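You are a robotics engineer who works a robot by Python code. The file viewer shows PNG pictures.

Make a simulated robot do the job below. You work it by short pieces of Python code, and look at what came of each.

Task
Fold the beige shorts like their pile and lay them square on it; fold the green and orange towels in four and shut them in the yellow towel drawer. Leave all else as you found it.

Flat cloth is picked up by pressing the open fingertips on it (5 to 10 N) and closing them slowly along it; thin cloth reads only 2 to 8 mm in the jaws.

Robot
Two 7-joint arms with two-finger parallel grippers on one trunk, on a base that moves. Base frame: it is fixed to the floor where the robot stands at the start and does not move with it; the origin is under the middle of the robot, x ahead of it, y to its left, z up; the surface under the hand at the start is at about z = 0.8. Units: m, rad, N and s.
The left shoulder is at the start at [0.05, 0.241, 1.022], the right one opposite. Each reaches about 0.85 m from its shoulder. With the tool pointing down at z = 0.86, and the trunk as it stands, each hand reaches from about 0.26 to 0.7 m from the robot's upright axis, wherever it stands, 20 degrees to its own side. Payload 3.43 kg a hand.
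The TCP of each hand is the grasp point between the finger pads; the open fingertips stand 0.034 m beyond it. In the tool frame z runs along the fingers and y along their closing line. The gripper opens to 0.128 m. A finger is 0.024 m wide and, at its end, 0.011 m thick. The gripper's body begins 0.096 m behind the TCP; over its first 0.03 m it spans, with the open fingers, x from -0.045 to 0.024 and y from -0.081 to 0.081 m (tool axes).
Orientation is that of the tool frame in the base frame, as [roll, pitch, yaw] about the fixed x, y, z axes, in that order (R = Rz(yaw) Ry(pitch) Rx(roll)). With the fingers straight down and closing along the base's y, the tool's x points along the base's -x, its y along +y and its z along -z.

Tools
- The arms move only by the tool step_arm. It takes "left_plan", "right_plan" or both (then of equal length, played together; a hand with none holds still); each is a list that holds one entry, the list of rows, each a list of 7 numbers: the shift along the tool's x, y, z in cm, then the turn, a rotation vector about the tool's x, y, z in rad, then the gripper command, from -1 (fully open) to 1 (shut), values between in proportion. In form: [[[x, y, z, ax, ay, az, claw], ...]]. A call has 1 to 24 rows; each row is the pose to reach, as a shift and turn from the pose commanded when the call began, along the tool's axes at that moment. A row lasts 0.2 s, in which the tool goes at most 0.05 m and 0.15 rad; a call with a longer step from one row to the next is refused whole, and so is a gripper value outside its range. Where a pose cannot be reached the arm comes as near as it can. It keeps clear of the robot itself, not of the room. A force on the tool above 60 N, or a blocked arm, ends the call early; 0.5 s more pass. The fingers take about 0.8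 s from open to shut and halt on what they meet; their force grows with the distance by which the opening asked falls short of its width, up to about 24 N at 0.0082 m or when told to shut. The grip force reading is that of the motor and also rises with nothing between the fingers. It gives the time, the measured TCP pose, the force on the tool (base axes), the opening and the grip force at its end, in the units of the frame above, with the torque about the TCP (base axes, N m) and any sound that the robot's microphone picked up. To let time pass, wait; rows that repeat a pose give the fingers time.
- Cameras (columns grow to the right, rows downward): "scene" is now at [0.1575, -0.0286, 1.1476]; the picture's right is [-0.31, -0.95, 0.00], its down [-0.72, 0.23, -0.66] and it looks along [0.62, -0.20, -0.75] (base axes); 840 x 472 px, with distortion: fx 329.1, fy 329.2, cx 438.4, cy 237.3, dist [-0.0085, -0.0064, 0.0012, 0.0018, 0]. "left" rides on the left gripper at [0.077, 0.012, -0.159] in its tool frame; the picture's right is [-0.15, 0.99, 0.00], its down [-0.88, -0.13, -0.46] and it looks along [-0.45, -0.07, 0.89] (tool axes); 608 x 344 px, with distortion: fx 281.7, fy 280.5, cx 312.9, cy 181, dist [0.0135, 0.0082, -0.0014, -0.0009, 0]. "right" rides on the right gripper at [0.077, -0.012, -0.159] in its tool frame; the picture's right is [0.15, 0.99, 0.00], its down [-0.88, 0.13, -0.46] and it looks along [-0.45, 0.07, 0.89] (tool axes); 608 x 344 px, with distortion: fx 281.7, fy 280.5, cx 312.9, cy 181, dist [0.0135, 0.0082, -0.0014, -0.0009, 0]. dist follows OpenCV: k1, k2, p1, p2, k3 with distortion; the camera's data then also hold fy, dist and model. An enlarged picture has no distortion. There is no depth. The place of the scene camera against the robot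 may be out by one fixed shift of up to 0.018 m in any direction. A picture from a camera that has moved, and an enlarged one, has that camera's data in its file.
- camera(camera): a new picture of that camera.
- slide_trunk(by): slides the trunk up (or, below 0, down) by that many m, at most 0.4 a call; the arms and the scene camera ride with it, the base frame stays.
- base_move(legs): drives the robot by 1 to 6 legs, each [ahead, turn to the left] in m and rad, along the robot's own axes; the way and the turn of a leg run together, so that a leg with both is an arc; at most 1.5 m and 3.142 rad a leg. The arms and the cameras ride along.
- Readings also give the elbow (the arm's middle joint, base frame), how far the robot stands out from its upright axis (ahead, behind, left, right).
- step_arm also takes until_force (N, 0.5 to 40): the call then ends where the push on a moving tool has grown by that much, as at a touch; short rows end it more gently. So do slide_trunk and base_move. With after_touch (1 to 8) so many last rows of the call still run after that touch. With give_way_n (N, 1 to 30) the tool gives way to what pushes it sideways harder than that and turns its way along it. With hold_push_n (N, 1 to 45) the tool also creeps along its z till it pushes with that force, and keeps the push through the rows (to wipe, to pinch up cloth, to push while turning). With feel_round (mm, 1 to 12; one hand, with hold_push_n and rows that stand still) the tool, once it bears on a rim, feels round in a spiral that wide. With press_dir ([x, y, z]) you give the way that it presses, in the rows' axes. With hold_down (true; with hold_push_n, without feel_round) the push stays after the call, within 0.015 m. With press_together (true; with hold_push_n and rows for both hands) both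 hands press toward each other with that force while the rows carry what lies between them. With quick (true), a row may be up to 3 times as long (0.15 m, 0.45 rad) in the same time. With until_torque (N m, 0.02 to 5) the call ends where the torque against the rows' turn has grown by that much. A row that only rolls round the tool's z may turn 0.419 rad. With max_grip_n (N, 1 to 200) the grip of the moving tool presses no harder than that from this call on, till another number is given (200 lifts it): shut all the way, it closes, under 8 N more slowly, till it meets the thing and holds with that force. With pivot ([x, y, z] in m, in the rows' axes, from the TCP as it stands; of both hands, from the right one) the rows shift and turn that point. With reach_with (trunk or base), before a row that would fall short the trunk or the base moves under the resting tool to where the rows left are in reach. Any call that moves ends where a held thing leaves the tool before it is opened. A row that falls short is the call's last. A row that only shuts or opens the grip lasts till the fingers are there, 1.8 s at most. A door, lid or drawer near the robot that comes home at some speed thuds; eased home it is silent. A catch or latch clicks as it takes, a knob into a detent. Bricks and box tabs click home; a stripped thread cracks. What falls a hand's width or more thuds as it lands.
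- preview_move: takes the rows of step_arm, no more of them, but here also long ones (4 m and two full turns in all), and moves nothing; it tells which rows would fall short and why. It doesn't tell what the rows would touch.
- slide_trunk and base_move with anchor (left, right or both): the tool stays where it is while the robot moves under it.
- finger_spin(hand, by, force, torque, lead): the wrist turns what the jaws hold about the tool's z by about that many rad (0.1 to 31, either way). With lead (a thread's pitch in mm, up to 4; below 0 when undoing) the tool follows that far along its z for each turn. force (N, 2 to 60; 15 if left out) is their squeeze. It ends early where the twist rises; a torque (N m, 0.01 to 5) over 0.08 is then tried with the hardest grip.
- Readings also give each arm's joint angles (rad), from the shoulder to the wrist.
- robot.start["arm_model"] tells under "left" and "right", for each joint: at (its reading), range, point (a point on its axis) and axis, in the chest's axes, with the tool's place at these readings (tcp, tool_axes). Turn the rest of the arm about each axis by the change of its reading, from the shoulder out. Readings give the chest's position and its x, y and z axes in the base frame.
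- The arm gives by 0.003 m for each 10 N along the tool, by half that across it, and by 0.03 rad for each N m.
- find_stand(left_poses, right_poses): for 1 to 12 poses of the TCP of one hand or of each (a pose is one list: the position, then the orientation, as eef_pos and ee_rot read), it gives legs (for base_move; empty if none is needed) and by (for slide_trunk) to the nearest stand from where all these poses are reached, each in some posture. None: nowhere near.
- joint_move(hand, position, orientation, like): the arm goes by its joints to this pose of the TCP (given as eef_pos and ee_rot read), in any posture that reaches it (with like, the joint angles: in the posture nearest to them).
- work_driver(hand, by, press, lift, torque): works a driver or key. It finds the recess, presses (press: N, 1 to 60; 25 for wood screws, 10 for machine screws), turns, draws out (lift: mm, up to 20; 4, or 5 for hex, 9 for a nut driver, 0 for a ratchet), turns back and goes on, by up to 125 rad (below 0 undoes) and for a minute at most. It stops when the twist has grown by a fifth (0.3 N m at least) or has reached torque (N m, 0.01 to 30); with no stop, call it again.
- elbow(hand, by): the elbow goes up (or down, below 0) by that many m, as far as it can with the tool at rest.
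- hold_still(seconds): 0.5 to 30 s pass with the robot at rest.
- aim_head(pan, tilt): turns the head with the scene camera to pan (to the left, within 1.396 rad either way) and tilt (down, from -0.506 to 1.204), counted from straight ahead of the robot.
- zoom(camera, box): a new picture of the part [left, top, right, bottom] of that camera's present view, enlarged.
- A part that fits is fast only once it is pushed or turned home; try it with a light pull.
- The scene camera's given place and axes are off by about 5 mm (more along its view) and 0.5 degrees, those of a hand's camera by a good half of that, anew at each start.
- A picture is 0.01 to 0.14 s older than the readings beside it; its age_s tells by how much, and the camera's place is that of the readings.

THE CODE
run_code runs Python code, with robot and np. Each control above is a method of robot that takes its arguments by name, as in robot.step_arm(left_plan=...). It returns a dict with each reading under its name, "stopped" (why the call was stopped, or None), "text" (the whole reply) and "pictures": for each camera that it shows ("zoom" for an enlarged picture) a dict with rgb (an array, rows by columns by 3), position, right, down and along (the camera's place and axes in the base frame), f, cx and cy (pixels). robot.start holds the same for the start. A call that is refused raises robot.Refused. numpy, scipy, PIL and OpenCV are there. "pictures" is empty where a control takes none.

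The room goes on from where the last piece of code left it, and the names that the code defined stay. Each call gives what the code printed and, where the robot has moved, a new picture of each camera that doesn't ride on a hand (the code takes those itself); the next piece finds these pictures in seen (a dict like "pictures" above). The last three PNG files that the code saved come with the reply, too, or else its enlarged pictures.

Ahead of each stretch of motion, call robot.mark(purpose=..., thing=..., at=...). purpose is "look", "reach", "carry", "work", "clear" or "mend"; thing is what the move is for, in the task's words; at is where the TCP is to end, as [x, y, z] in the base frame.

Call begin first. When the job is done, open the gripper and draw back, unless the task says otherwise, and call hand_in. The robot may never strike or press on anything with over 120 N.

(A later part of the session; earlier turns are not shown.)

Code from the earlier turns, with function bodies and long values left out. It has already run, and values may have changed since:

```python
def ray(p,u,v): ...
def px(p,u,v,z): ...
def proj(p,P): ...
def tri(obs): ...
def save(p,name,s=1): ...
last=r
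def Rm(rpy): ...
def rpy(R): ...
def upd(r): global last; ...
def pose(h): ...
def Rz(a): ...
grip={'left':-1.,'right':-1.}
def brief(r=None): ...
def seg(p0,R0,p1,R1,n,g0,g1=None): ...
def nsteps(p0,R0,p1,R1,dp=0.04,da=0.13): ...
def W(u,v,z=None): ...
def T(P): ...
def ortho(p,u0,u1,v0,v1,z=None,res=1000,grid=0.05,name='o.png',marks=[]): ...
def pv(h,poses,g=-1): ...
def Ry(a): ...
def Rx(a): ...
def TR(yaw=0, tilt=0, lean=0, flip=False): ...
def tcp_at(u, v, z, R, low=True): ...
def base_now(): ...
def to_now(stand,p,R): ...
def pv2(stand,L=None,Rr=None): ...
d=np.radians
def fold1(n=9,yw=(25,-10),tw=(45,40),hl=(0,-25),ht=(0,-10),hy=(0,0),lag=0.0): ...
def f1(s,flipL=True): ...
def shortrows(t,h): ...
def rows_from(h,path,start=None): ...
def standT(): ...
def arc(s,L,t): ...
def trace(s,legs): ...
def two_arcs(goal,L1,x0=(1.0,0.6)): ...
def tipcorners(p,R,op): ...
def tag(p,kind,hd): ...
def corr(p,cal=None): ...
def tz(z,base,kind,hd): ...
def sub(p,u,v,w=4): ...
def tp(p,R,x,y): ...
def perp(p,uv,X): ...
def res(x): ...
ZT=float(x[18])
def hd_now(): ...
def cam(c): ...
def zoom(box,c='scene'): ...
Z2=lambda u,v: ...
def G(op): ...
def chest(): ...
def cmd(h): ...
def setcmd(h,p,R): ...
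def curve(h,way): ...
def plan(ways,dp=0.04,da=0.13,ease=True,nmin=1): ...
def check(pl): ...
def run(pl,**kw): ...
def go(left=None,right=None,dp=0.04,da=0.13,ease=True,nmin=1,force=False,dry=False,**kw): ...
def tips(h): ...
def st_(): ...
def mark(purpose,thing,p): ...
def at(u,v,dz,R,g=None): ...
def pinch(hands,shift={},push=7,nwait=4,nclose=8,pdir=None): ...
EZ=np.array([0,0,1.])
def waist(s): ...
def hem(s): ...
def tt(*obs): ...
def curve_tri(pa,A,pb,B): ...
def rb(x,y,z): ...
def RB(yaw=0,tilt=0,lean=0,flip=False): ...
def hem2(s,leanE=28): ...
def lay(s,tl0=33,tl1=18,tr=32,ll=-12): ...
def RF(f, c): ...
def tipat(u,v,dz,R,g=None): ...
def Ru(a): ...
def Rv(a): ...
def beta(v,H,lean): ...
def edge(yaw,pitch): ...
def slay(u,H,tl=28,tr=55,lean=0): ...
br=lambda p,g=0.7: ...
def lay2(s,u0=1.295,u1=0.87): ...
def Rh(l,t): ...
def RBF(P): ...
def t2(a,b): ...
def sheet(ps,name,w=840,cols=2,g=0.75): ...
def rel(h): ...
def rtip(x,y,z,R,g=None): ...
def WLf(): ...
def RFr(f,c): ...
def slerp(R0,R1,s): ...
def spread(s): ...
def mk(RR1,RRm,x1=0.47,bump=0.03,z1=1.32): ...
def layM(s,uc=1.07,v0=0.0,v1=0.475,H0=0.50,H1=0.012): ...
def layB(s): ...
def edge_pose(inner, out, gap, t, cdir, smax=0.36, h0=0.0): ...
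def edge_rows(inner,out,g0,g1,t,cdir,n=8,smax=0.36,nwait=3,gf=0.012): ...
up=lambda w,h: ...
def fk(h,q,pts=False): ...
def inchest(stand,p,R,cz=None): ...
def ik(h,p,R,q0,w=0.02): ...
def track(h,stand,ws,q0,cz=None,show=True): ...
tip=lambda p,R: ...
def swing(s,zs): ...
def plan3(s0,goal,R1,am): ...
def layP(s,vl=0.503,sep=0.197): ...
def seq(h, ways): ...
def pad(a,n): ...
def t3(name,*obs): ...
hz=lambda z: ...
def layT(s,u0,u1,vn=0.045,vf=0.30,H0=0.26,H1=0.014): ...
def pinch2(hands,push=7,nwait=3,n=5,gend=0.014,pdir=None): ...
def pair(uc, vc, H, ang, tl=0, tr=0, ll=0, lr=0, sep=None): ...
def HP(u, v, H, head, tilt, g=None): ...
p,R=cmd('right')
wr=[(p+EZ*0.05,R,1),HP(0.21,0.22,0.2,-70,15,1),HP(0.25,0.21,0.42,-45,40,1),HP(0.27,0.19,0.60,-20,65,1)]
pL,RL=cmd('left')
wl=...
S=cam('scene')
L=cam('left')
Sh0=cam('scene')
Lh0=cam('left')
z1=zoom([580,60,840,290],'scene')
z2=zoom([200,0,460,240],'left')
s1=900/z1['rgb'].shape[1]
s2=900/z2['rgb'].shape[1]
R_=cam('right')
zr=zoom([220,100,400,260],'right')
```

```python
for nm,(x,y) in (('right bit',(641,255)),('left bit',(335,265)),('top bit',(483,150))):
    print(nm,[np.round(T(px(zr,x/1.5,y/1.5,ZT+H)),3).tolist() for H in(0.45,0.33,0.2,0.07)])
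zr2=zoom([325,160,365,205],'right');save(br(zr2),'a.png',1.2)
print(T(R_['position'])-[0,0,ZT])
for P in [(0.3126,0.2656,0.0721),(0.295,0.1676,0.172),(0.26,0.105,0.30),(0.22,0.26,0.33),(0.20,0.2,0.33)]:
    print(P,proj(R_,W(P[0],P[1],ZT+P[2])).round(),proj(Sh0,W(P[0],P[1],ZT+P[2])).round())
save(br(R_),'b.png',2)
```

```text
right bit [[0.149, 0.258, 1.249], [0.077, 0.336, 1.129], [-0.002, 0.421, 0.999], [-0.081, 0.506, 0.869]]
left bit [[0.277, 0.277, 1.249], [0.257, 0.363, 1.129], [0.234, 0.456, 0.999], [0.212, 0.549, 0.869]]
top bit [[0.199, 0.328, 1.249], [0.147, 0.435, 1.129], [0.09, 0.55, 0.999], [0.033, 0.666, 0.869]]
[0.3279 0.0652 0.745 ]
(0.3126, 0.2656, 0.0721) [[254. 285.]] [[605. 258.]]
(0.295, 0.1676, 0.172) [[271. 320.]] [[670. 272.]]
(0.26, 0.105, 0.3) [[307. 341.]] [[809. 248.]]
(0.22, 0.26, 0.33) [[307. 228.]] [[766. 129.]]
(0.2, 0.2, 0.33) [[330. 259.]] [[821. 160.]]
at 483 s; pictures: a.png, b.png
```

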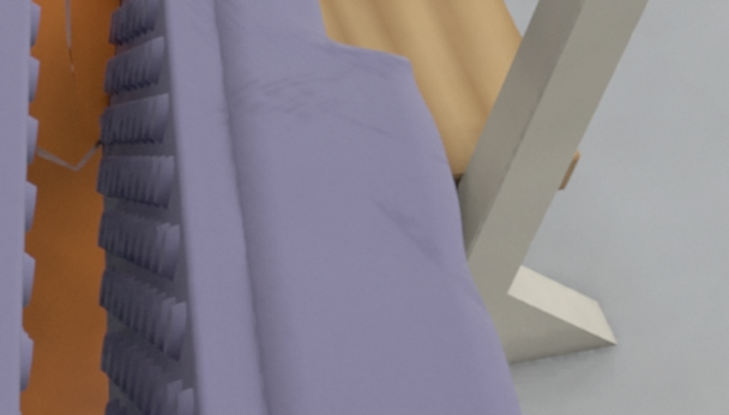

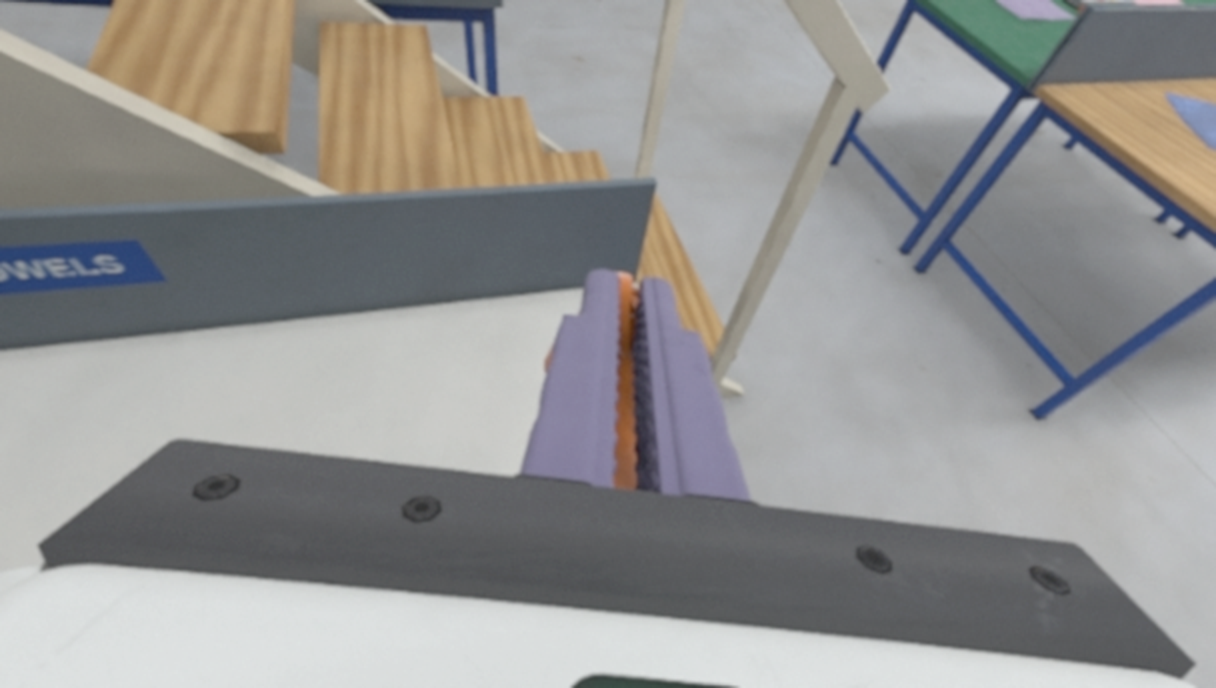

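```python
wr=[HP(0.29,0.18,0.595,22,65,1),HP(0.31,0.17,0.59,65,65,1)]
track('right',standT(),wr,last['right_joint angles'])
go(right=wr,da=0.11,dry=True)
mark('carry','orange towel',wr[-1][0])
go(right=wr,da=0.11);st_()
S=cam('scene');L=cam('left');sheet([S,L],'s.png')
```

```text
r [ 2.51  1.31 -1.55  1.93 -1.23  1.21  0.28] 0.0 elbow [ 0.11 -0.54  0.08] wrist [ 0.25 -0.38  0.29]
  r [ 2.15  1.15 -1.39  1.39 -0.58  1.48 -0.66] 0.0 elbow [ 0.17 -0.52  0.08] wrist [ 0.38 -0.47  0.29]
14 rows: every row is in reach
t 486.6 stand [ 0.6107 -0.2404 -0.1546] chest z 1.2183
  left tip [0.4601 0.2102 1.0662] F [0.6, -3.6, 0.4] open 0.0598 ff 0.1 q [0.696, 0.574, -0.819, 1.854, -1.271, 0.656, -0.892]
  right tip [0.3052 0.168  1.3785] F [-0.6, 2.3, -2.7] open 0.0067 ff 7.1 q [2.222, 1.169, -1.487, 1.395, -0.541, 1.466, -0.684]
at 487 s; pictures: scene, s.png
```

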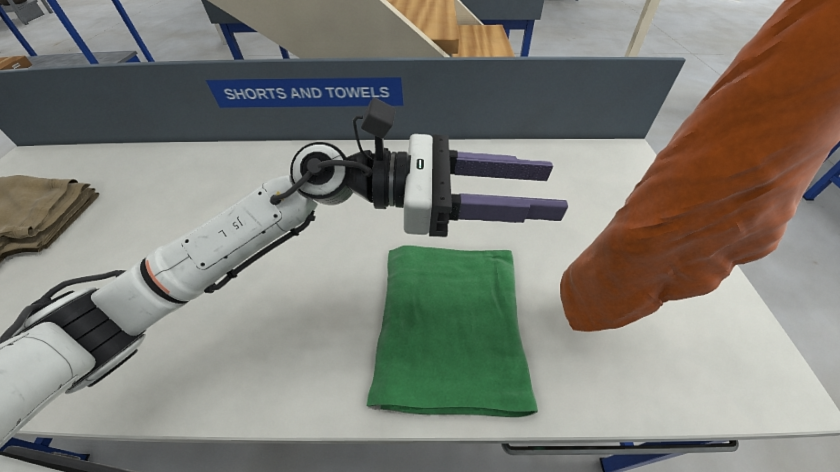

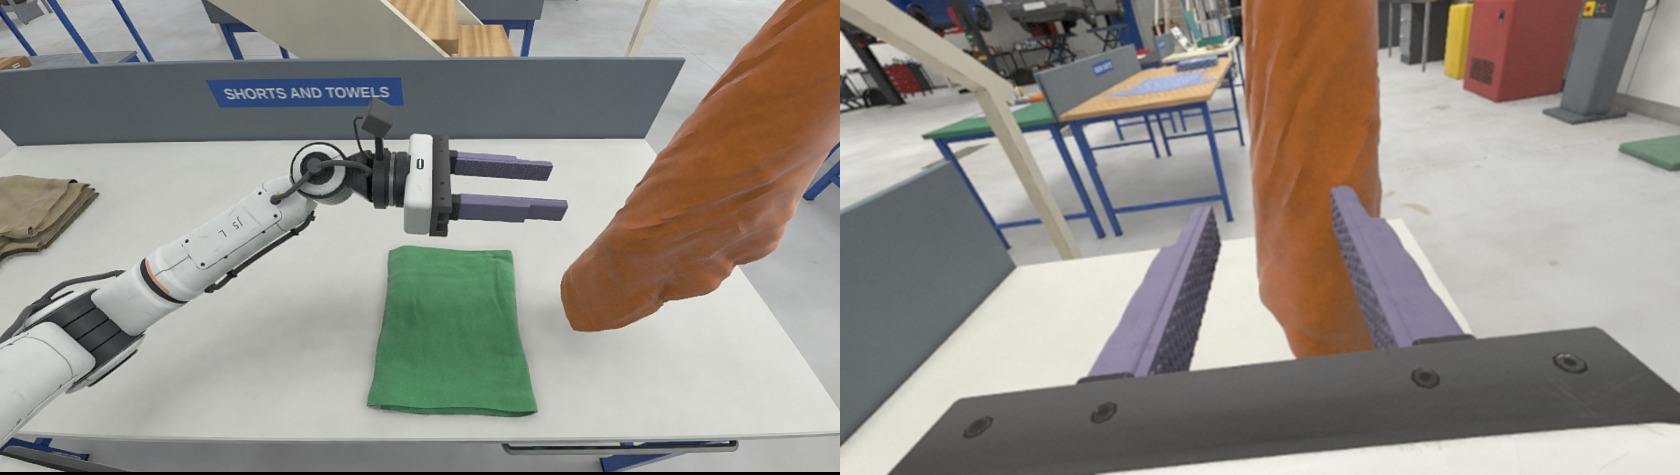

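```python
def HR(u,v,H,head,tilt,roll,g=1):
    p,R,g=HP(u,v,H,head,tilt,g);return (p,R@Rz(-d(roll)),g)
wr=[HR(0.305,0.17,0.59,58,62,50),HR(0.30,0.17,0.59,50,60,105)]
track('right',standT(),wr,last['right_joint angles'])
go(right=wr,da=0.11,dry=True)
mark('carry','orange towel',wr[-1][0])
go(right=wr,da=0.11);st_()
S=cam('scene');L=cam('left');sheet([S,L],'s.png')
```

```text
r [ 2.2   1.18 -1.39  1.46 -0.69  1.45 -1.4 ] 0.0 elbow [ 0.16 -0.52  0.08] wrist [ 0.36 -0.46  0.3 ]
  r [ 2.18  1.2  -1.29  1.55 -0.83  1.44 -2.17] 0.0 elbow [ 0.15 -0.52  0.08] wrist [ 0.33 -0.44  0.31]
17 rows: every row is in reach
t 491.3 stand [ 0.6107 -0.2404 -0.1546] chest z 1.2174
  left tip [0.4602 0.2103 1.0662] F [0.4, -3.9, 0.2] open 0.0598 ff 0.1 q [0.698, 0.574, -0.819, 1.855, -1.272, 0.656, -0.888]
  right tip [0.3066 0.1607 1.3863] F [-0.8, 3.1, -2.2] open 0.0067 ff 7.6 q [2.192, 1.215, -1.3, 1.557, -0.829, 1.436, -2.173]
at 491 s; pictures: scene, s.png
```

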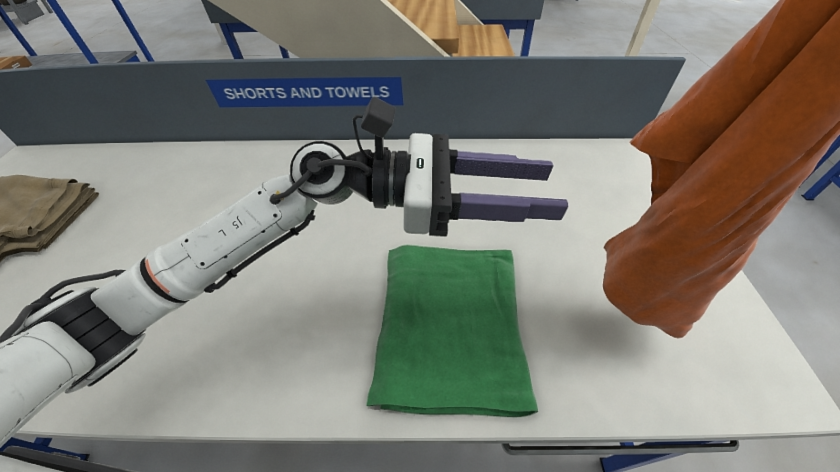

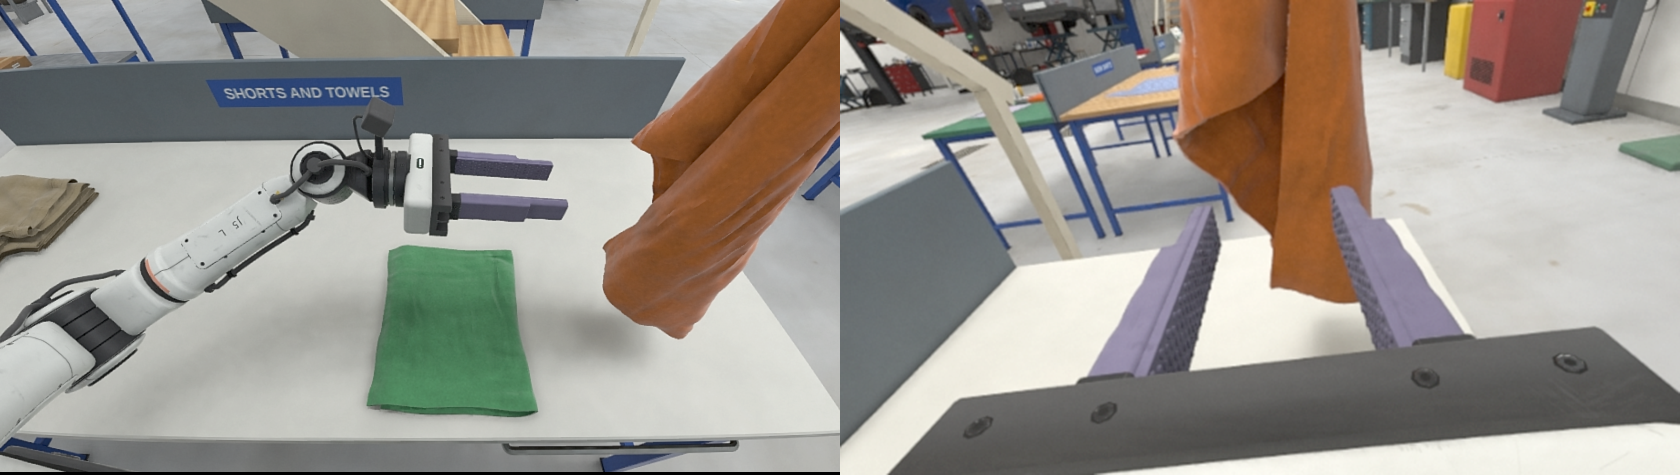

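```python
z1=zoom([590,20,840,260],'scene');z2=zoom([220,0,400,130],'left');z3=zoom([620,80,760,190],'scene');z4=zoom([280,10,370,90],'left')
sheet([z1,z2,z3,z4],'s.png',w=900,g=0.6)
```

```text
at 495 s; pictures: s.png
```

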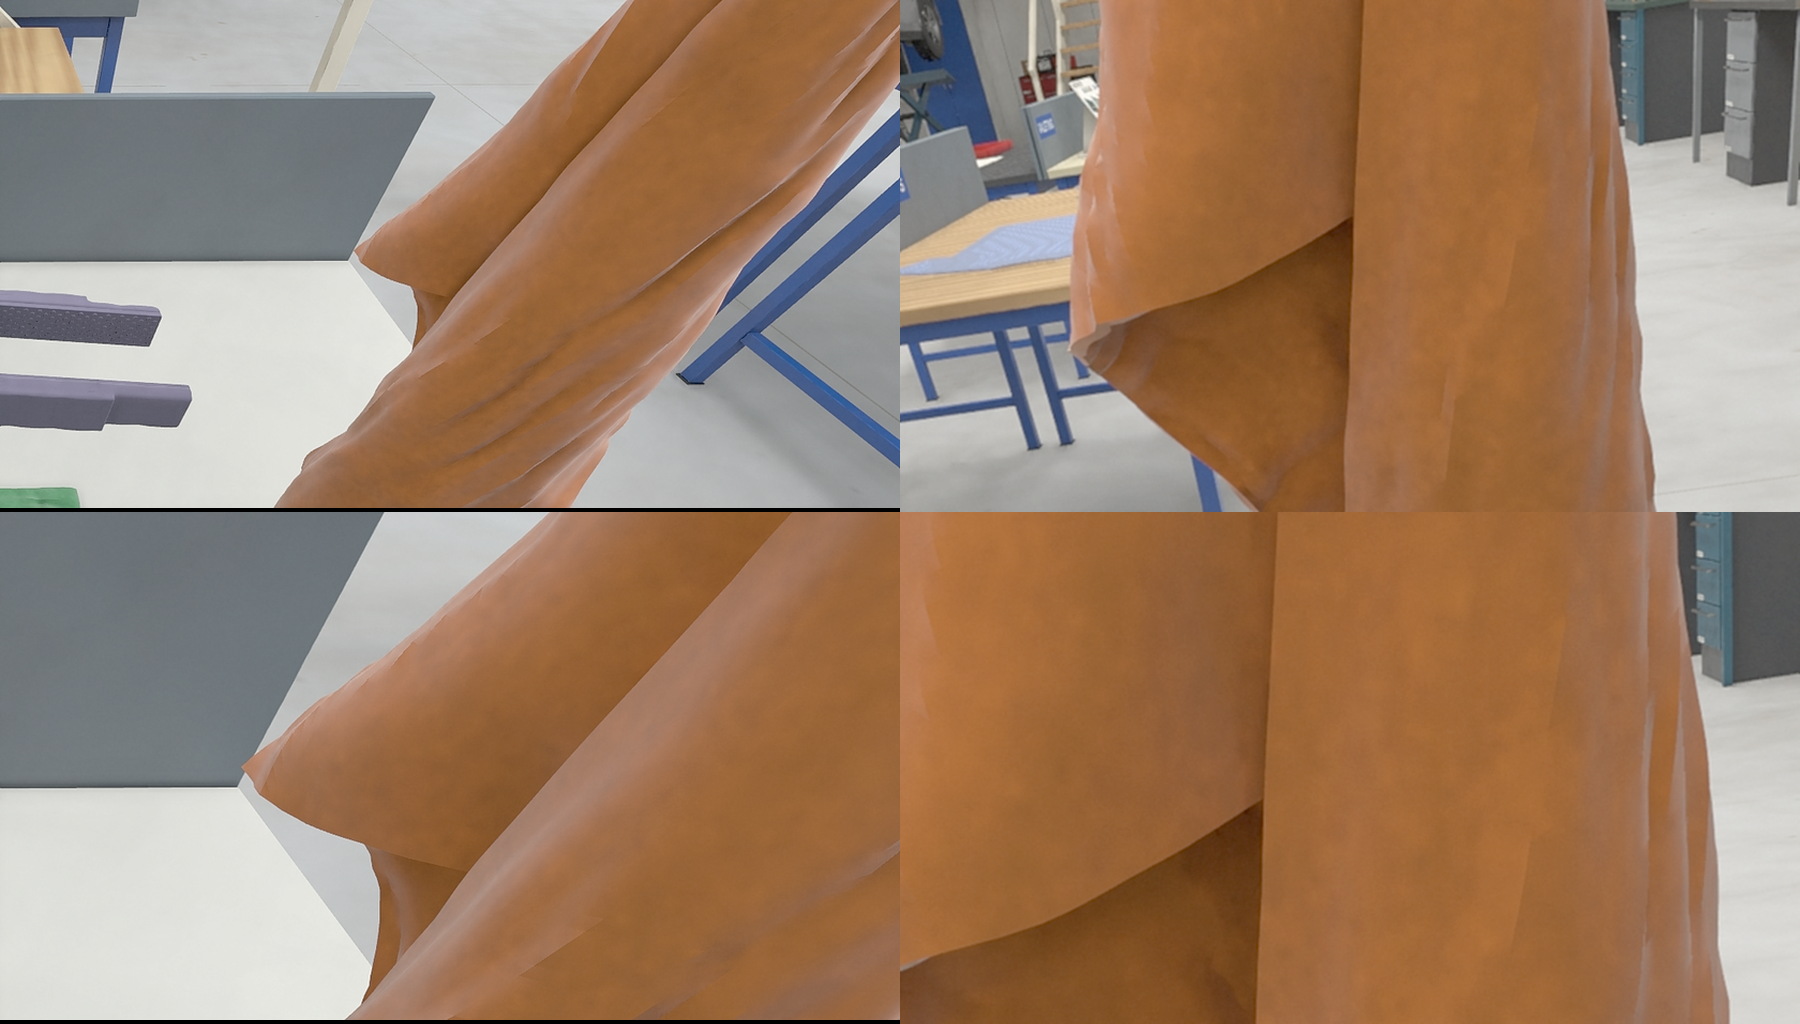

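```python
Sx=cam('scene');Lx=cam('left')
z1=zoom([580,200,780,350],'scene');z2=zoom([270,120,420,240],'left')
sheet([z1,z2],'s.png',w=900,g=0.6)
s1=900/z1['rgb'].shape[1];s2=900/z2['rgb'].shape[1]
```

```text
at 498 s; pictures: s.png
```

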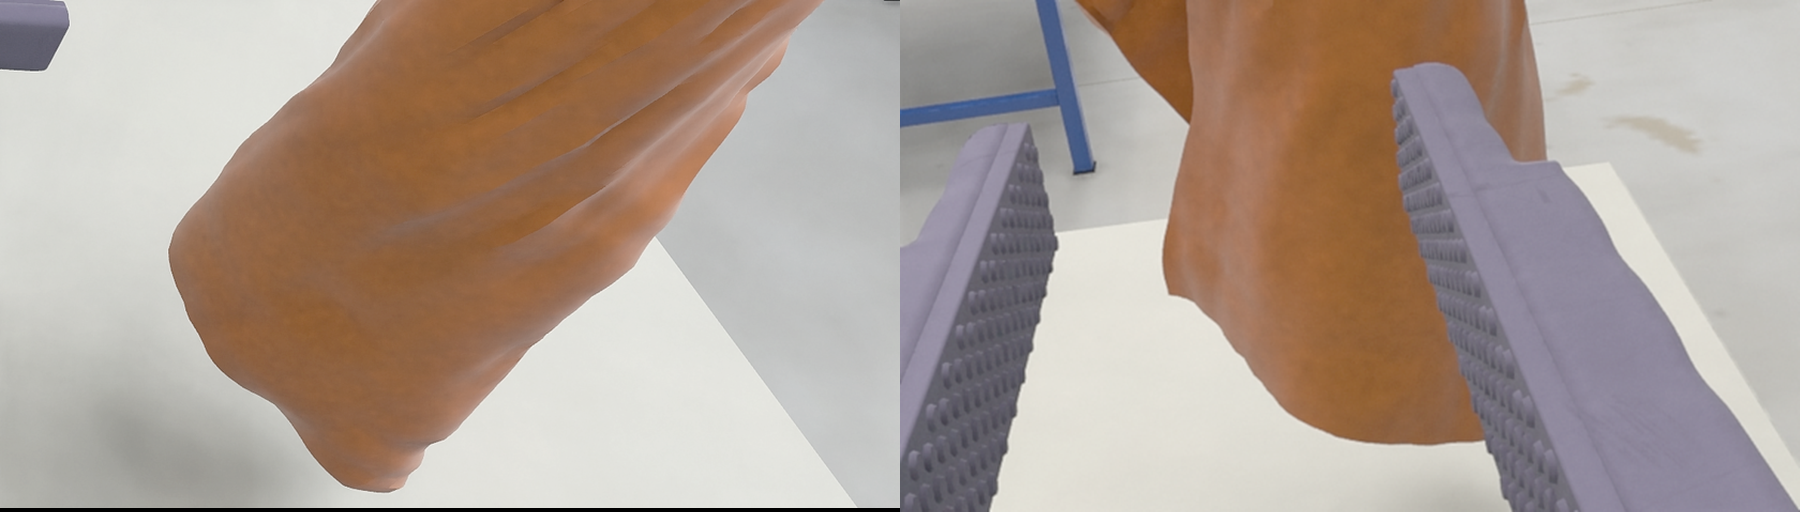

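```python
Sy=cam('scene');Ly=cam('left')
sheet([Sx,Lx,Sy,Ly],'s.png',w=840,g=0.65)
```

```text
at 498 s; pictures: s.png
```

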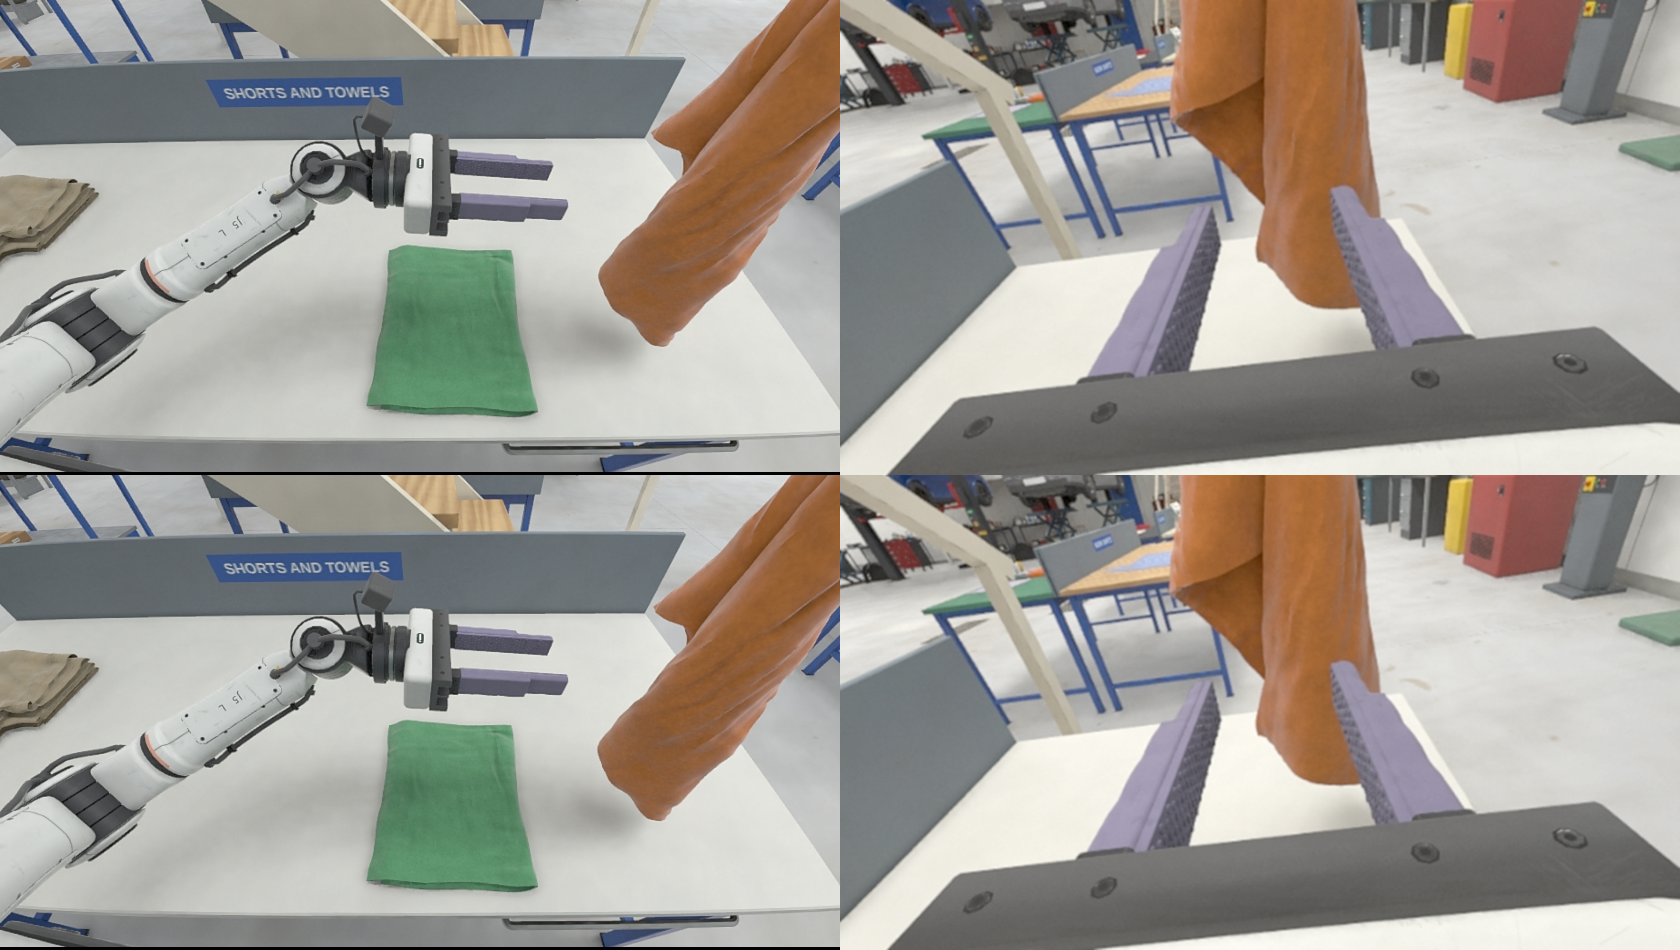

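```python
s0=standT()
for (u,v) in[(0.40,0.10),(0.48,0.10)]:
  for head,tilt,roll in[(70,60,150),(90,60,135),(105,60,130),(90,50,145),(105,50,135)]:
    w=HR(u,v,0.59,head,tilt,roll)
    mid=HR((u+0.3)/2,(v+0.17)/2,0.59,(head+50)/2,(tilt+60)/2,(roll+105)/2)
    q=track('right',s0,[mid,w],last['right_joint angles'],show=False);_,e=ik('right',*inchest(s0,w[0],w[1]),q)
    print(u,v,head,tilt,roll,'psi',head+roll,np.round(q,2),round(e,3),check({'right':[mid,w]})[:110])
for (u,v) in[(0.44,0.12),(0.52,0.12)]:
  for head in(-110,-125,-140):
    for back in(0.07,-0.03):
        w=HP(u-back*np.sin(d(head)),v-back*np.cos(d(head)),0.18,head,80,0)
        q,e=ik('left',*inchest(s0,w[0],w[1]),last['left_joint angles']);print(u,v,head,back,np.round(q,2),round(e,3))
```

```text
0.4 0.1 70 60 150 psi 220 [ 2.07  1.13 -1.12  1.69 -0.63  1.45 -2.99] 0.0 every row is in reach
0.4 0.1 90 60 135 psi 225 [ 1.93  0.93 -1.03  1.41 -0.53  1.7  -3.  ] 0.0 every row is in reach
0.4 0.1 105 60 130 psi 235 [ 1.82  0.71 -0.83  1.17 -0.57  1.96 -3.  ] 0.0 every row is in reach
0.4 0.1 90 50 145 psi 235 [ 1.87  0.73 -0.73  1.32 -0.78  1.95 -3.  ] 0.0 every row is in reach
0.4 0.1 105 50 135 psi 240 [ 1.88  0.67 -0.8   1.2  -0.68  2.01 -3.  ] 0.151 right hand would fall short: row 2 (row 2: joint 6, 7 at its end (1 is at the shoulder); short by 0.009 m and 
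0.48 0.1 70 60 150 psi 220 [ 2.09  1.   -1.12  1.81 -0.71  1.28 -2.82] 0.0 every row is in reach
0.48 0.1 90 60 135 psi 225 [ 1.99  0.85 -1.11  1.55 -0.53  1.49 -2.92] 0.0 every row is in reach
0.48 0.1 105 60 130 psi 235 [ 1.9   0.67 -1.02  1.31 -0.49  1.72 -3.  ] 0.0 every row is in reach
0.48 0.1 90 50 145 psi 235 [ 2.03  0.72 -1.04  1.44 -0.66  1.67 -3.  ] 0.0 every row is in reach
0.48 0.1 105 50 135 psi 240 [ 1.94  0.55 -0.91  1.23 -0.66  1.89 -3.  ] 0.0 every row is in reach
0.44 0.12 -110 0.07 [ 0.58  0.58 -0.79  1.66 -1.04  1.1  -1.33] 0.0
0.44 0.12 -110 -0.03 [ 0.64  0.39 -0.94  1.66 -1.19  0.92 -1.21] 0.0
0.44 0.12 -125 0.07 [ 0.79  0.36 -0.83  1.24 -0.99  1.47 -1.48] 0.001
0.44 0.12 -125 -0.03 [ 0.76  0.25 -0.93  1.37 -1.07  1.26 -1.38] 0.0
0.44 0.12 -140 0.07 [ 1.04  0.05 -0.84  0.61 -1.06  1.87 -1.73] 0.002
0.44 0.12 -140 -0.03 [ 0.89  0.07 -0.93  1.01 -1.04  1.6  -1.54] 0.001
0.52 0.12 -110 0.07 [ 0.48  0.75 -0.66  1.7  -0.92  1.22 -1.42] 0.0
0.52 0.12 -110 -0.03 [ 0.54  0.59 -0.83  1.78 -1.08  1.01 -1.28] 0.0
0.52 0.12 -125 0.07 [ 0.73  0.54 -0.76  1.32 -0.92  1.57 -1.52] 0.001
0.52 0.12 -125 -0.03 [ 0.68  0.46 -0.86  1.52 -1.    1.33 -1.4 ] 0.0
0.52 0.12 -140 0.07 [ 0.96  0.27 -0.83  0.83 -0.99  1.92 -1.69] 0.001
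0.52 0.12 -140 -0.03 [ 0.82  0.29 -0.9   1.23 -0.97  1.64 -1.52] 0.001
at 498 s; pictures: scene
```

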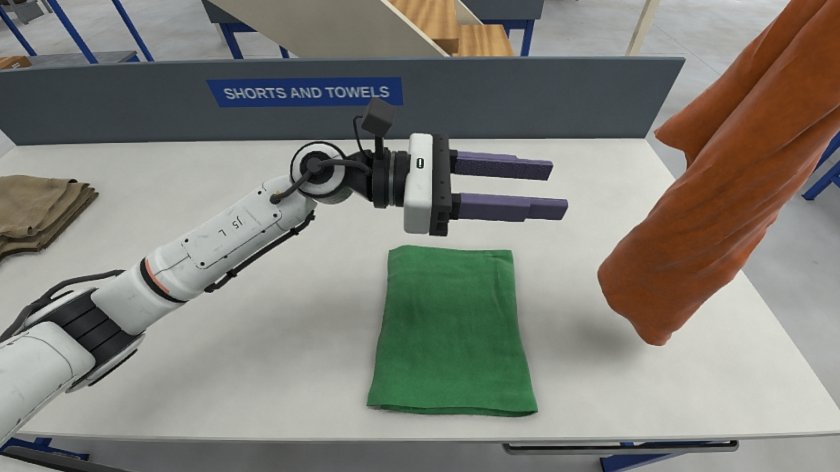

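```python
wr=[HR(0.36,0.13,0.595,71,59,122),HR(0.42,0.09,0.60,92,58,138)]
wl=[HP(0.53,0.21,0.245,-106,82,G(0.06)),HP(0.56,0.195,0.205,-122,80,G(0.06))]
go(left=wl,right=wr,da=0.09,dp=0.02,dry=True)
mark('reach','orange towel',wl[-1][0])
go(left=wl,right=wr,da=0.09,dp=0.02);st_()
import time
S=cam('scene');L=cam('left');time.sleep(3);S2=cam('scene');L2=cam('left');sheet([S,L,S2,L2],'s.png')
```

```text
13 rows: every row is in reach
t 501.5 stand [ 0.6107 -0.2404 -0.1546] chest z 1.2178
  left tip [0.5612 0.1958 0.992 ] F [0.6, -2.8, -0.4] open 0.0598 ff 0.0 q [0.822, 0.482, -0.77, 1.232, -0.915, 1.553, -1.475]
  right tip [0.4146 0.0822 1.392 ] F [0.7, 2.3, -2.9] open 0.0067 ff 6.7 q [1.969, 0.885, -1.016, 1.407, -0.531, 1.719, -3.004]
at 505 s; pictures: scene, s.png
```

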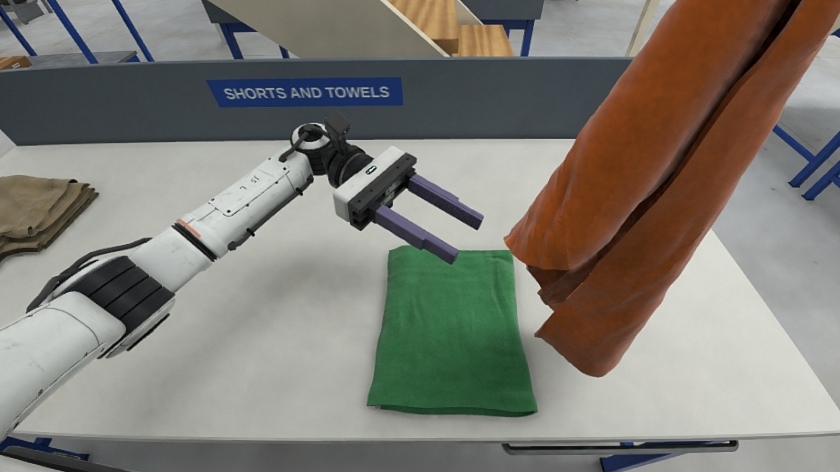

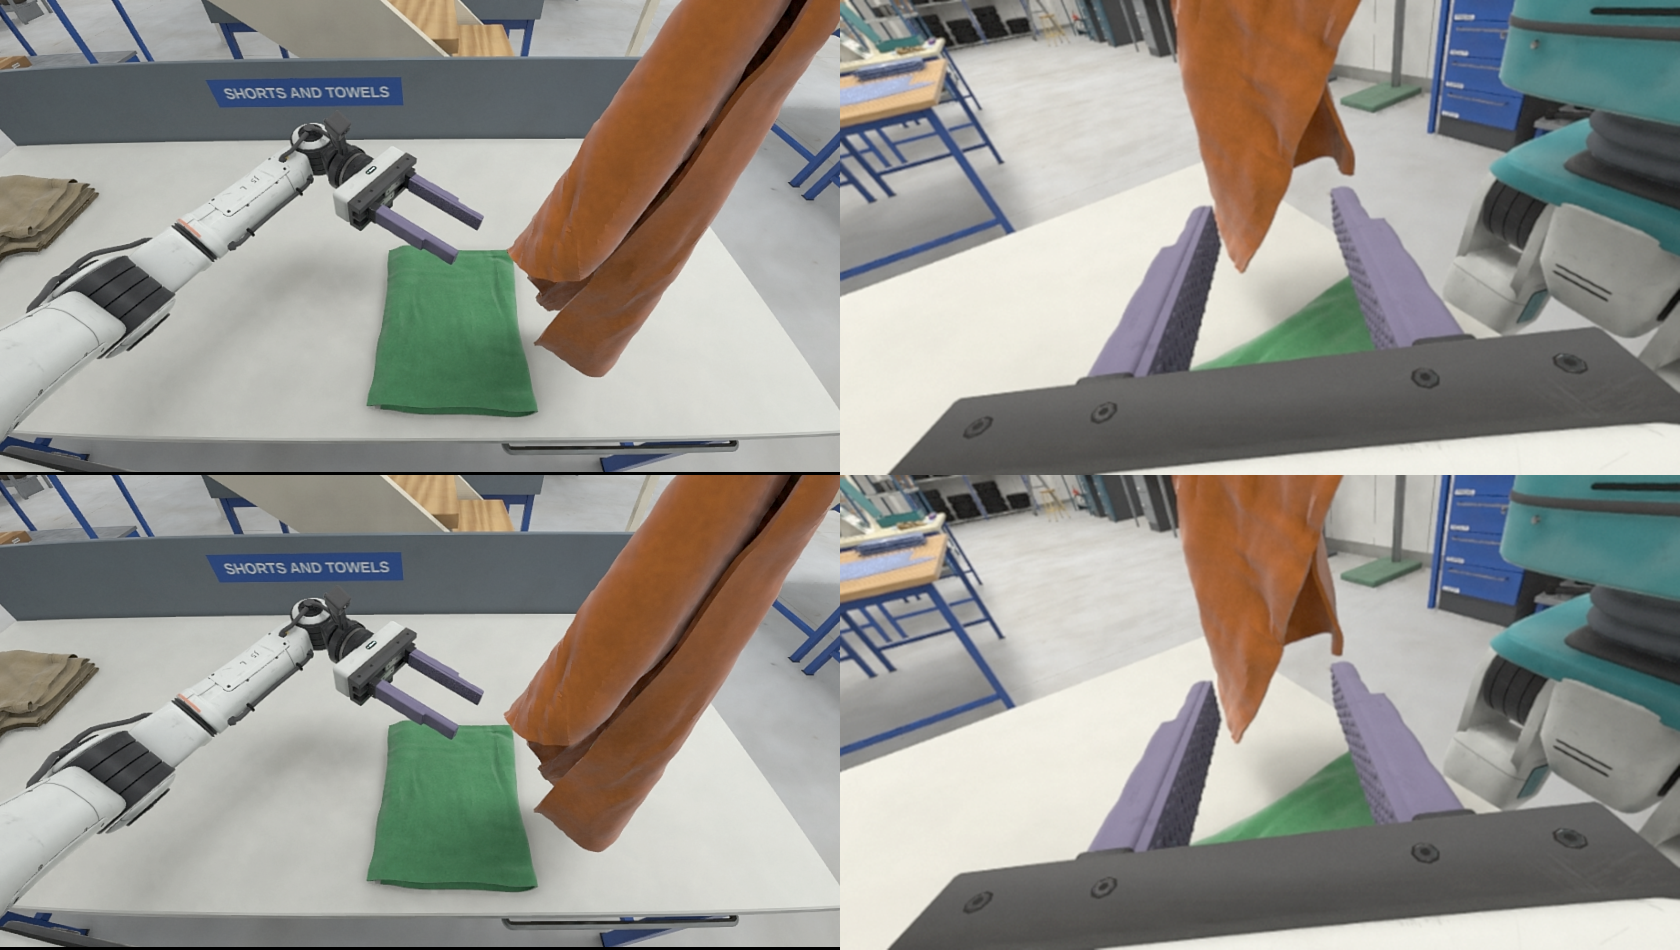

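```python
Sy=cam('scene');Ly=cam('left')
z1=zoom([490,220,690,390],'scene');z2=zoom([270,40,420,160],'left')
sheet([z1,z2,Sy,Ly],'s.png',w=900,g=0.6)
s1=900/z1['rgb'].shape[1];s2=900/z2['rgb'].shape[1]
```

```text
at 507 s; pictures: s.png
```

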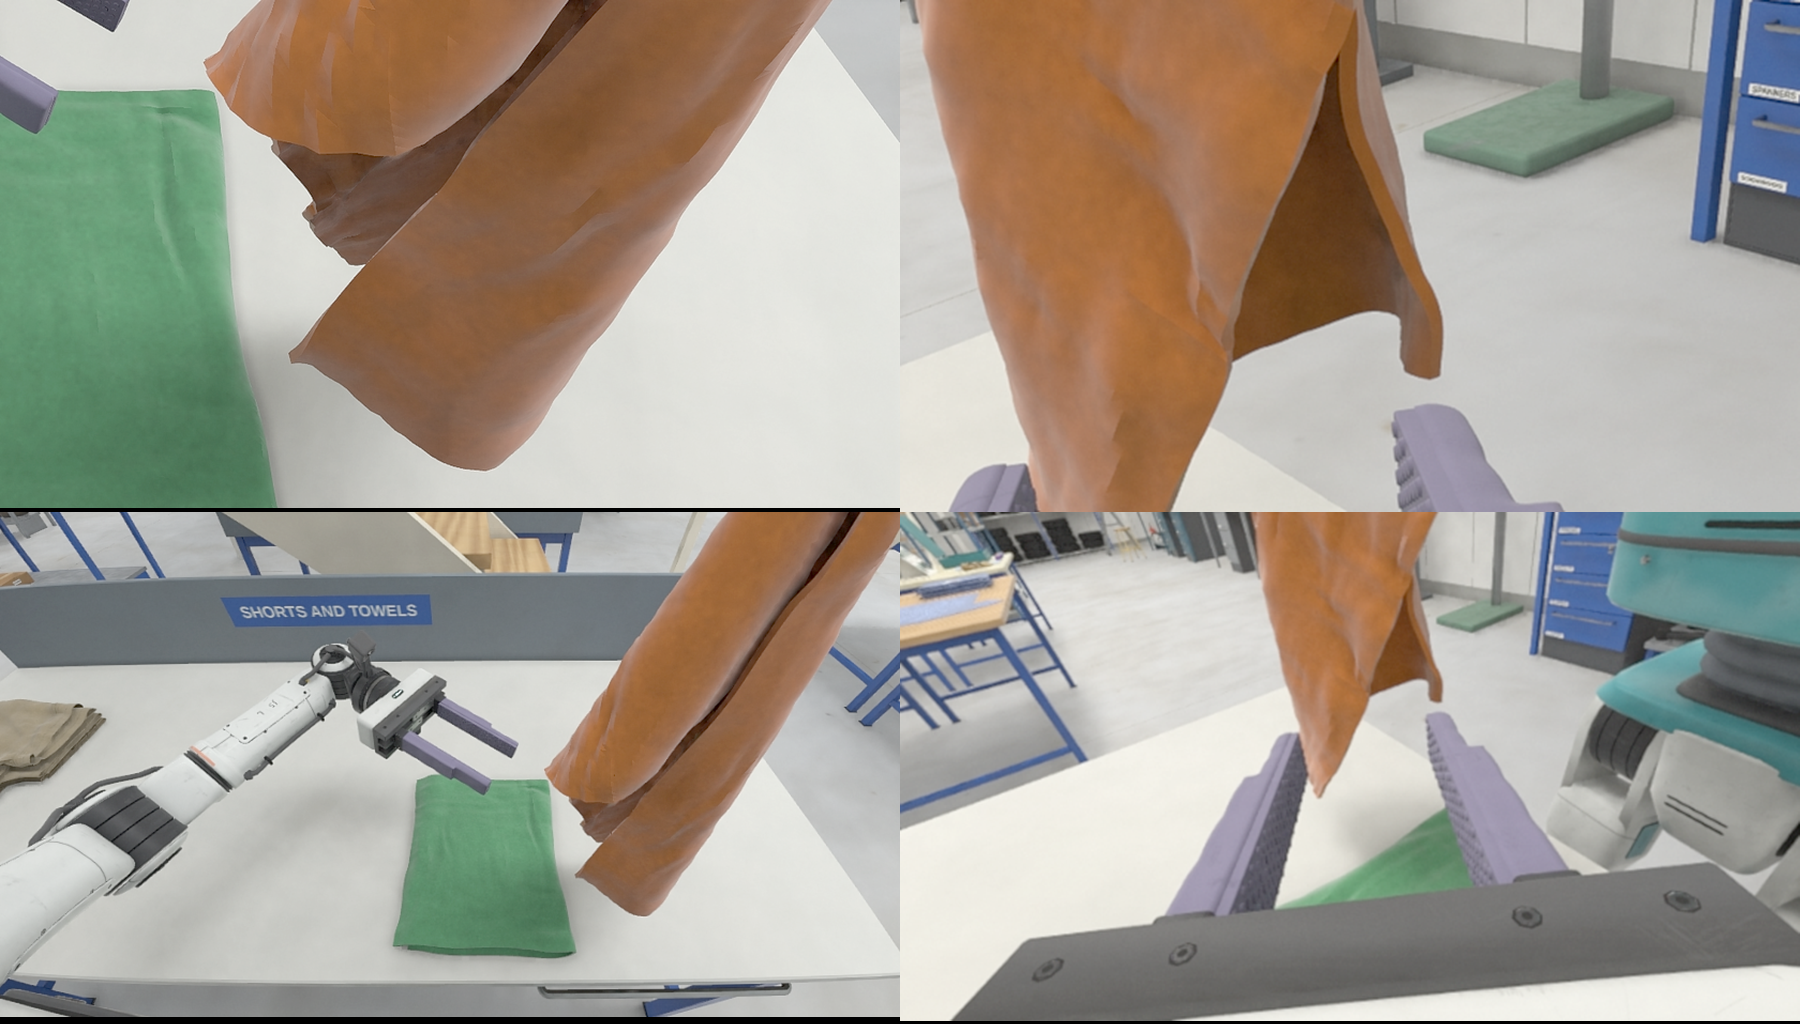

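```python
c2=t3('c2',(z1,290,356,s1),(z2,532,379,s2))
def match(pa,xa,ya,sa,pb,poly,sb):
    best=None
    for i in range(len(poly)-1):
        for t in np.linspace(0,1,30):
            x,y=np.array(poly[i])*(1-t)+np.array(poly[i+1])*t
            X,e=tri([(pa,xa/sa,ya/sa),(pb,x/sb,y/sb)])
            if best is None or e[0]<best[0]: best=(e[0],X,(round(x),round(y)))
    print(np.round(T(best[1])-[0,0,ZT],4),round(best[0],4),best[2]);return T(best[1])
hem=[(532,379),(505,368),(501,340),(499,318),(470,311),(420,320),(370,340),(335,358)]
for x,y in[(310,366),(350,391),(400,432),(440,460),(490,470)]: match(z1,x,y,s1,z2,hem,s2)
edge=[(538,375),(540,310),(510,250),(470,180),(447,120),(445,70),(452,10)]
for x,y in[(318,322),(365,266),(440,190),(480,135)]: match(z1,x,y,s1,z2,edge,s2)
print('kink');t3('k',(z1,205,63,s1),(Ly,1405-900,512-512+2,900/608)); print('low');t3('low',(z1,305,212,s1),(Ly,420,286,900/608))
print(T(tip(*pose('left')))-[0,0,ZT],T(tip(*pose('right')))-[0,0,ZT])
```

```text
c2 [0.4873 0.0816 0.1564] [0.0013 0.0013]
[0.4802 0.0777 0.1533] 0.0 (530, 378)
[0.4642 0.0699 0.1468] 0.0 (514, 372)
[0.4443 0.0571 0.1364] 0.0 (505, 368)
[0.4306 0.0467 0.1347] 0.0 (502, 349)
[0.4146 0.041  0.1401] 0.0001 (483, 314)
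[0.4839 0.0816 0.1851] 0.0001 (524, 279)
[0.4722 0.0894 0.2147] 0.0001 (464, 166)
[0.4627 0.0896 0.2543] 0.0072 (452, 10)
[0.4577 0.0954 0.2624] 0.0183 (452, 10)
kink
k [0.5325 0.1318 0.2885] [0.0067 0.0067]
low
low [0.4464 0.1854 0.0941] [0.0008 0.0008]
[0.5594 0.1947 0.2047] [0.4196 0.0901 0.6004]
at 507 s; pictures: none, as the robot has not moved
```

```python
tg=HP(0.457,0.066,0.166,-121,76,G(0.045))
f=tg[1][:,2]
wl=[HP(0.555,0.135,0.195,-121,78,G(0.05)),(tg[0]-f*0.055,tg[1],G(0.045)),tg]
go(left=wl,dp=0.022,dry=True)
mark('reach','orange towel',tg[0])
go(left=wl,dp=0.022);st_()
Sy=cam('scene');Ly=cam('left')
z1=zoom([470,250,670,390],'scene');z2=zoom([230,90,400,260],'left')
sheet([z1,z2,Sy,Ly],'s.png',w=900,g=0.6)
```

```text
9 rows: every row is in reach
t 509.3 stand [ 0.6107 -0.2404 -0.1546] chest z 1.218
  left tip [0.4585 0.0676 0.9537] F [1.7, -2.0, 0.6] open 0.0448 ff 0.1 q [0.644, 0.452, -0.946, 1.702, -1.157, 1.115, -1.253]
  right tip [0.4154 0.0825 1.3918] F [0.5, 2.1, -3.0] open 0.0067 ff 7.1 q [1.969, 0.883, -1.018, 1.408, -0.531, 1.716, -3.004]
at 509 s; pictures: scene, s.png
```

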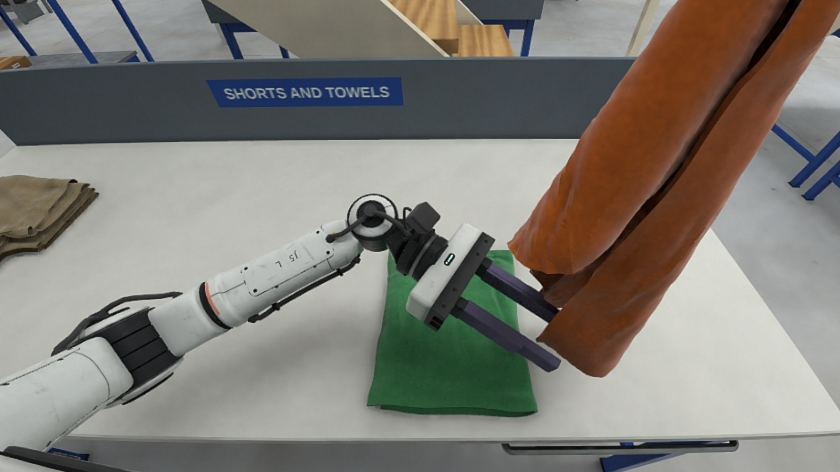

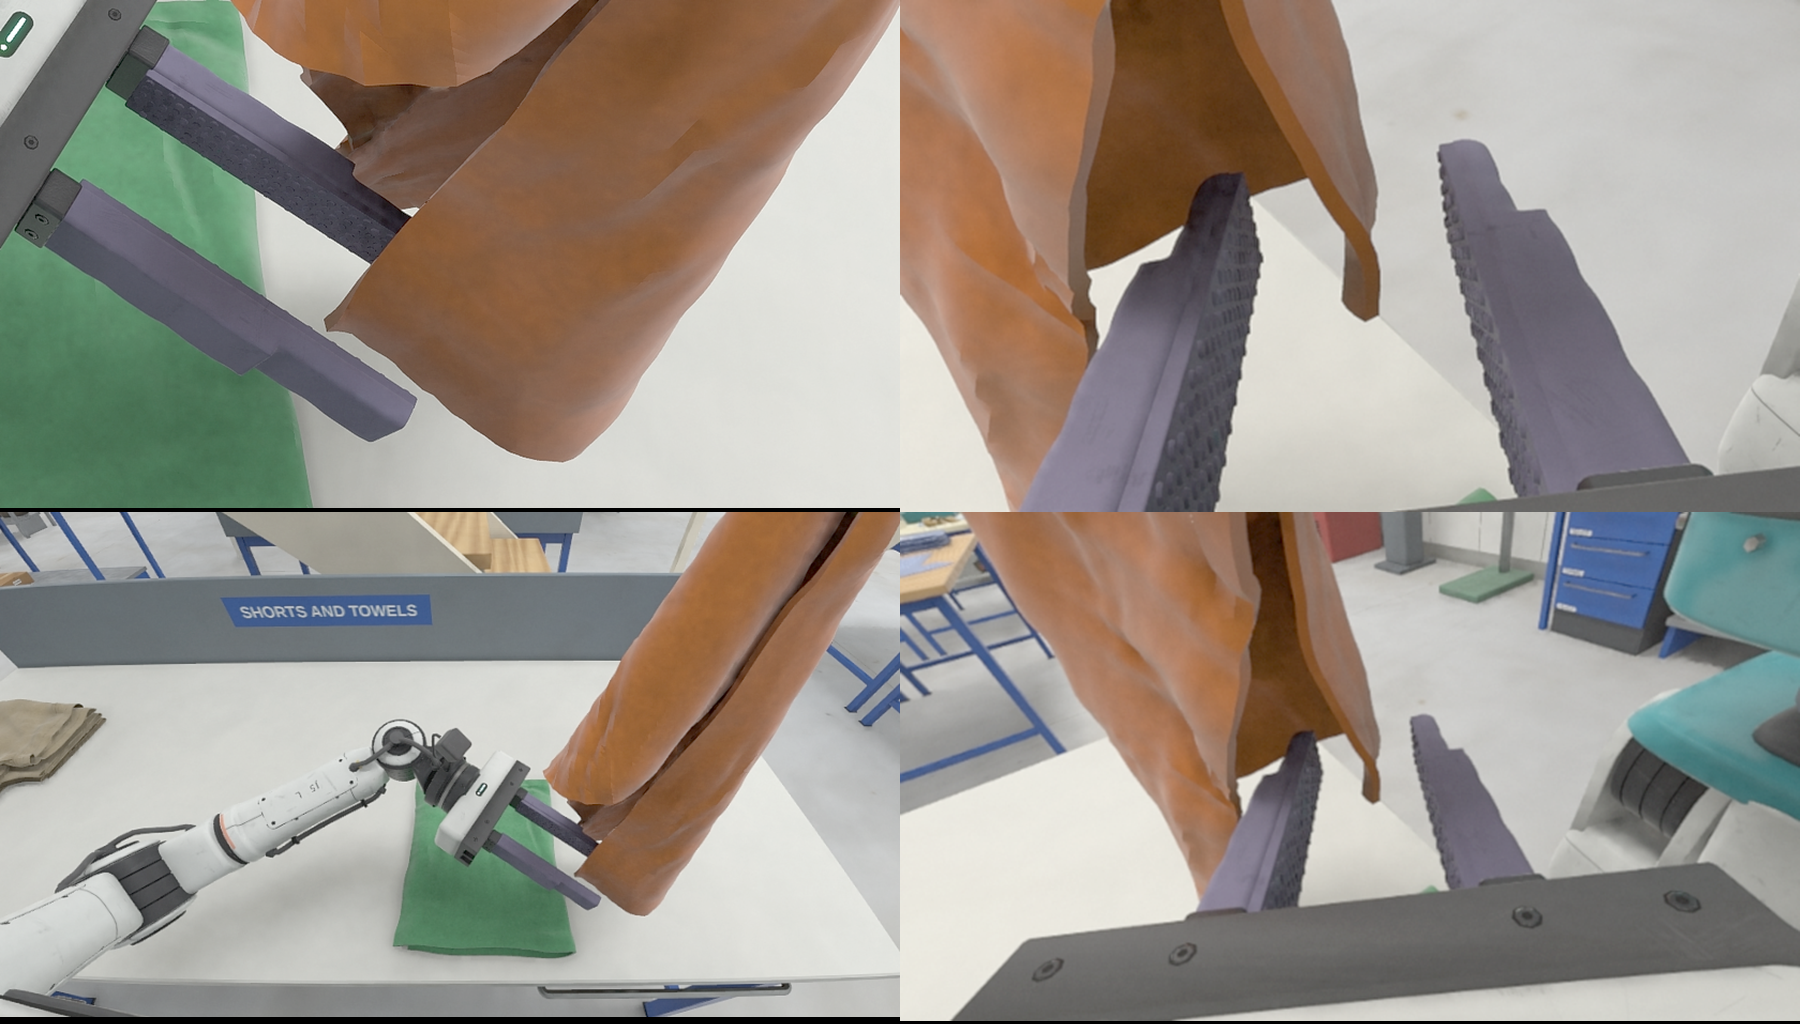

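```python
s1=900/z1['rgb'].shape[1];s2=900/z2['rgb'].shape[1]
X,e=tri([(z1,325/s1,326/s1),(z2,470/s2,319/s2)]);p,R=pose('left');q=R.T@(X-p);print(np.round(q,4),e)
assert abs(q[1])<0.016 and -0.03<q[0]<-0.004 and -0.015<q[2]<0.02
p,R=cmd('left');p=p+R[:,1]*q[1]*0.7
mark('reach','orange towel',p)
run({'left':[(p,R,G(0.03)),(p,R,G(0.015)),(p,R,1.0),(p,R,1.0)]});st_()
Sy=cam('scene');Ly=cam('left')
z1=zoom([470,250,670,390],'scene');z2=zoom([230,90,400,260],'left')
sheet([z1,z2],'s.png',w=900,g=0.6)
```

```text
[-0.0174  0.0044  0.0015] [np.float64(0.0013359777313037573), np.float64(0.0013359777313037091)]
t 510.5 stand [ 0.6107 -0.2404 -0.1546] chest z 1.218
  left tip [0.4597 0.0645 0.9535] F [1.6, -2.6, 0.5] open 0.0031 ff 24.1 q [0.639, 0.459, -0.948, 1.716, -1.159, 1.11, -1.248]
  right tip [0.4153 0.0826 1.3918] F [0.5, 2.0, -3.2] open 0.0067 ff 7.3 q [1.969, 0.883, -1.018, 1.408, -0.531, 1.716, -3.004]
at 511 s; pictures: scene, s.png
```

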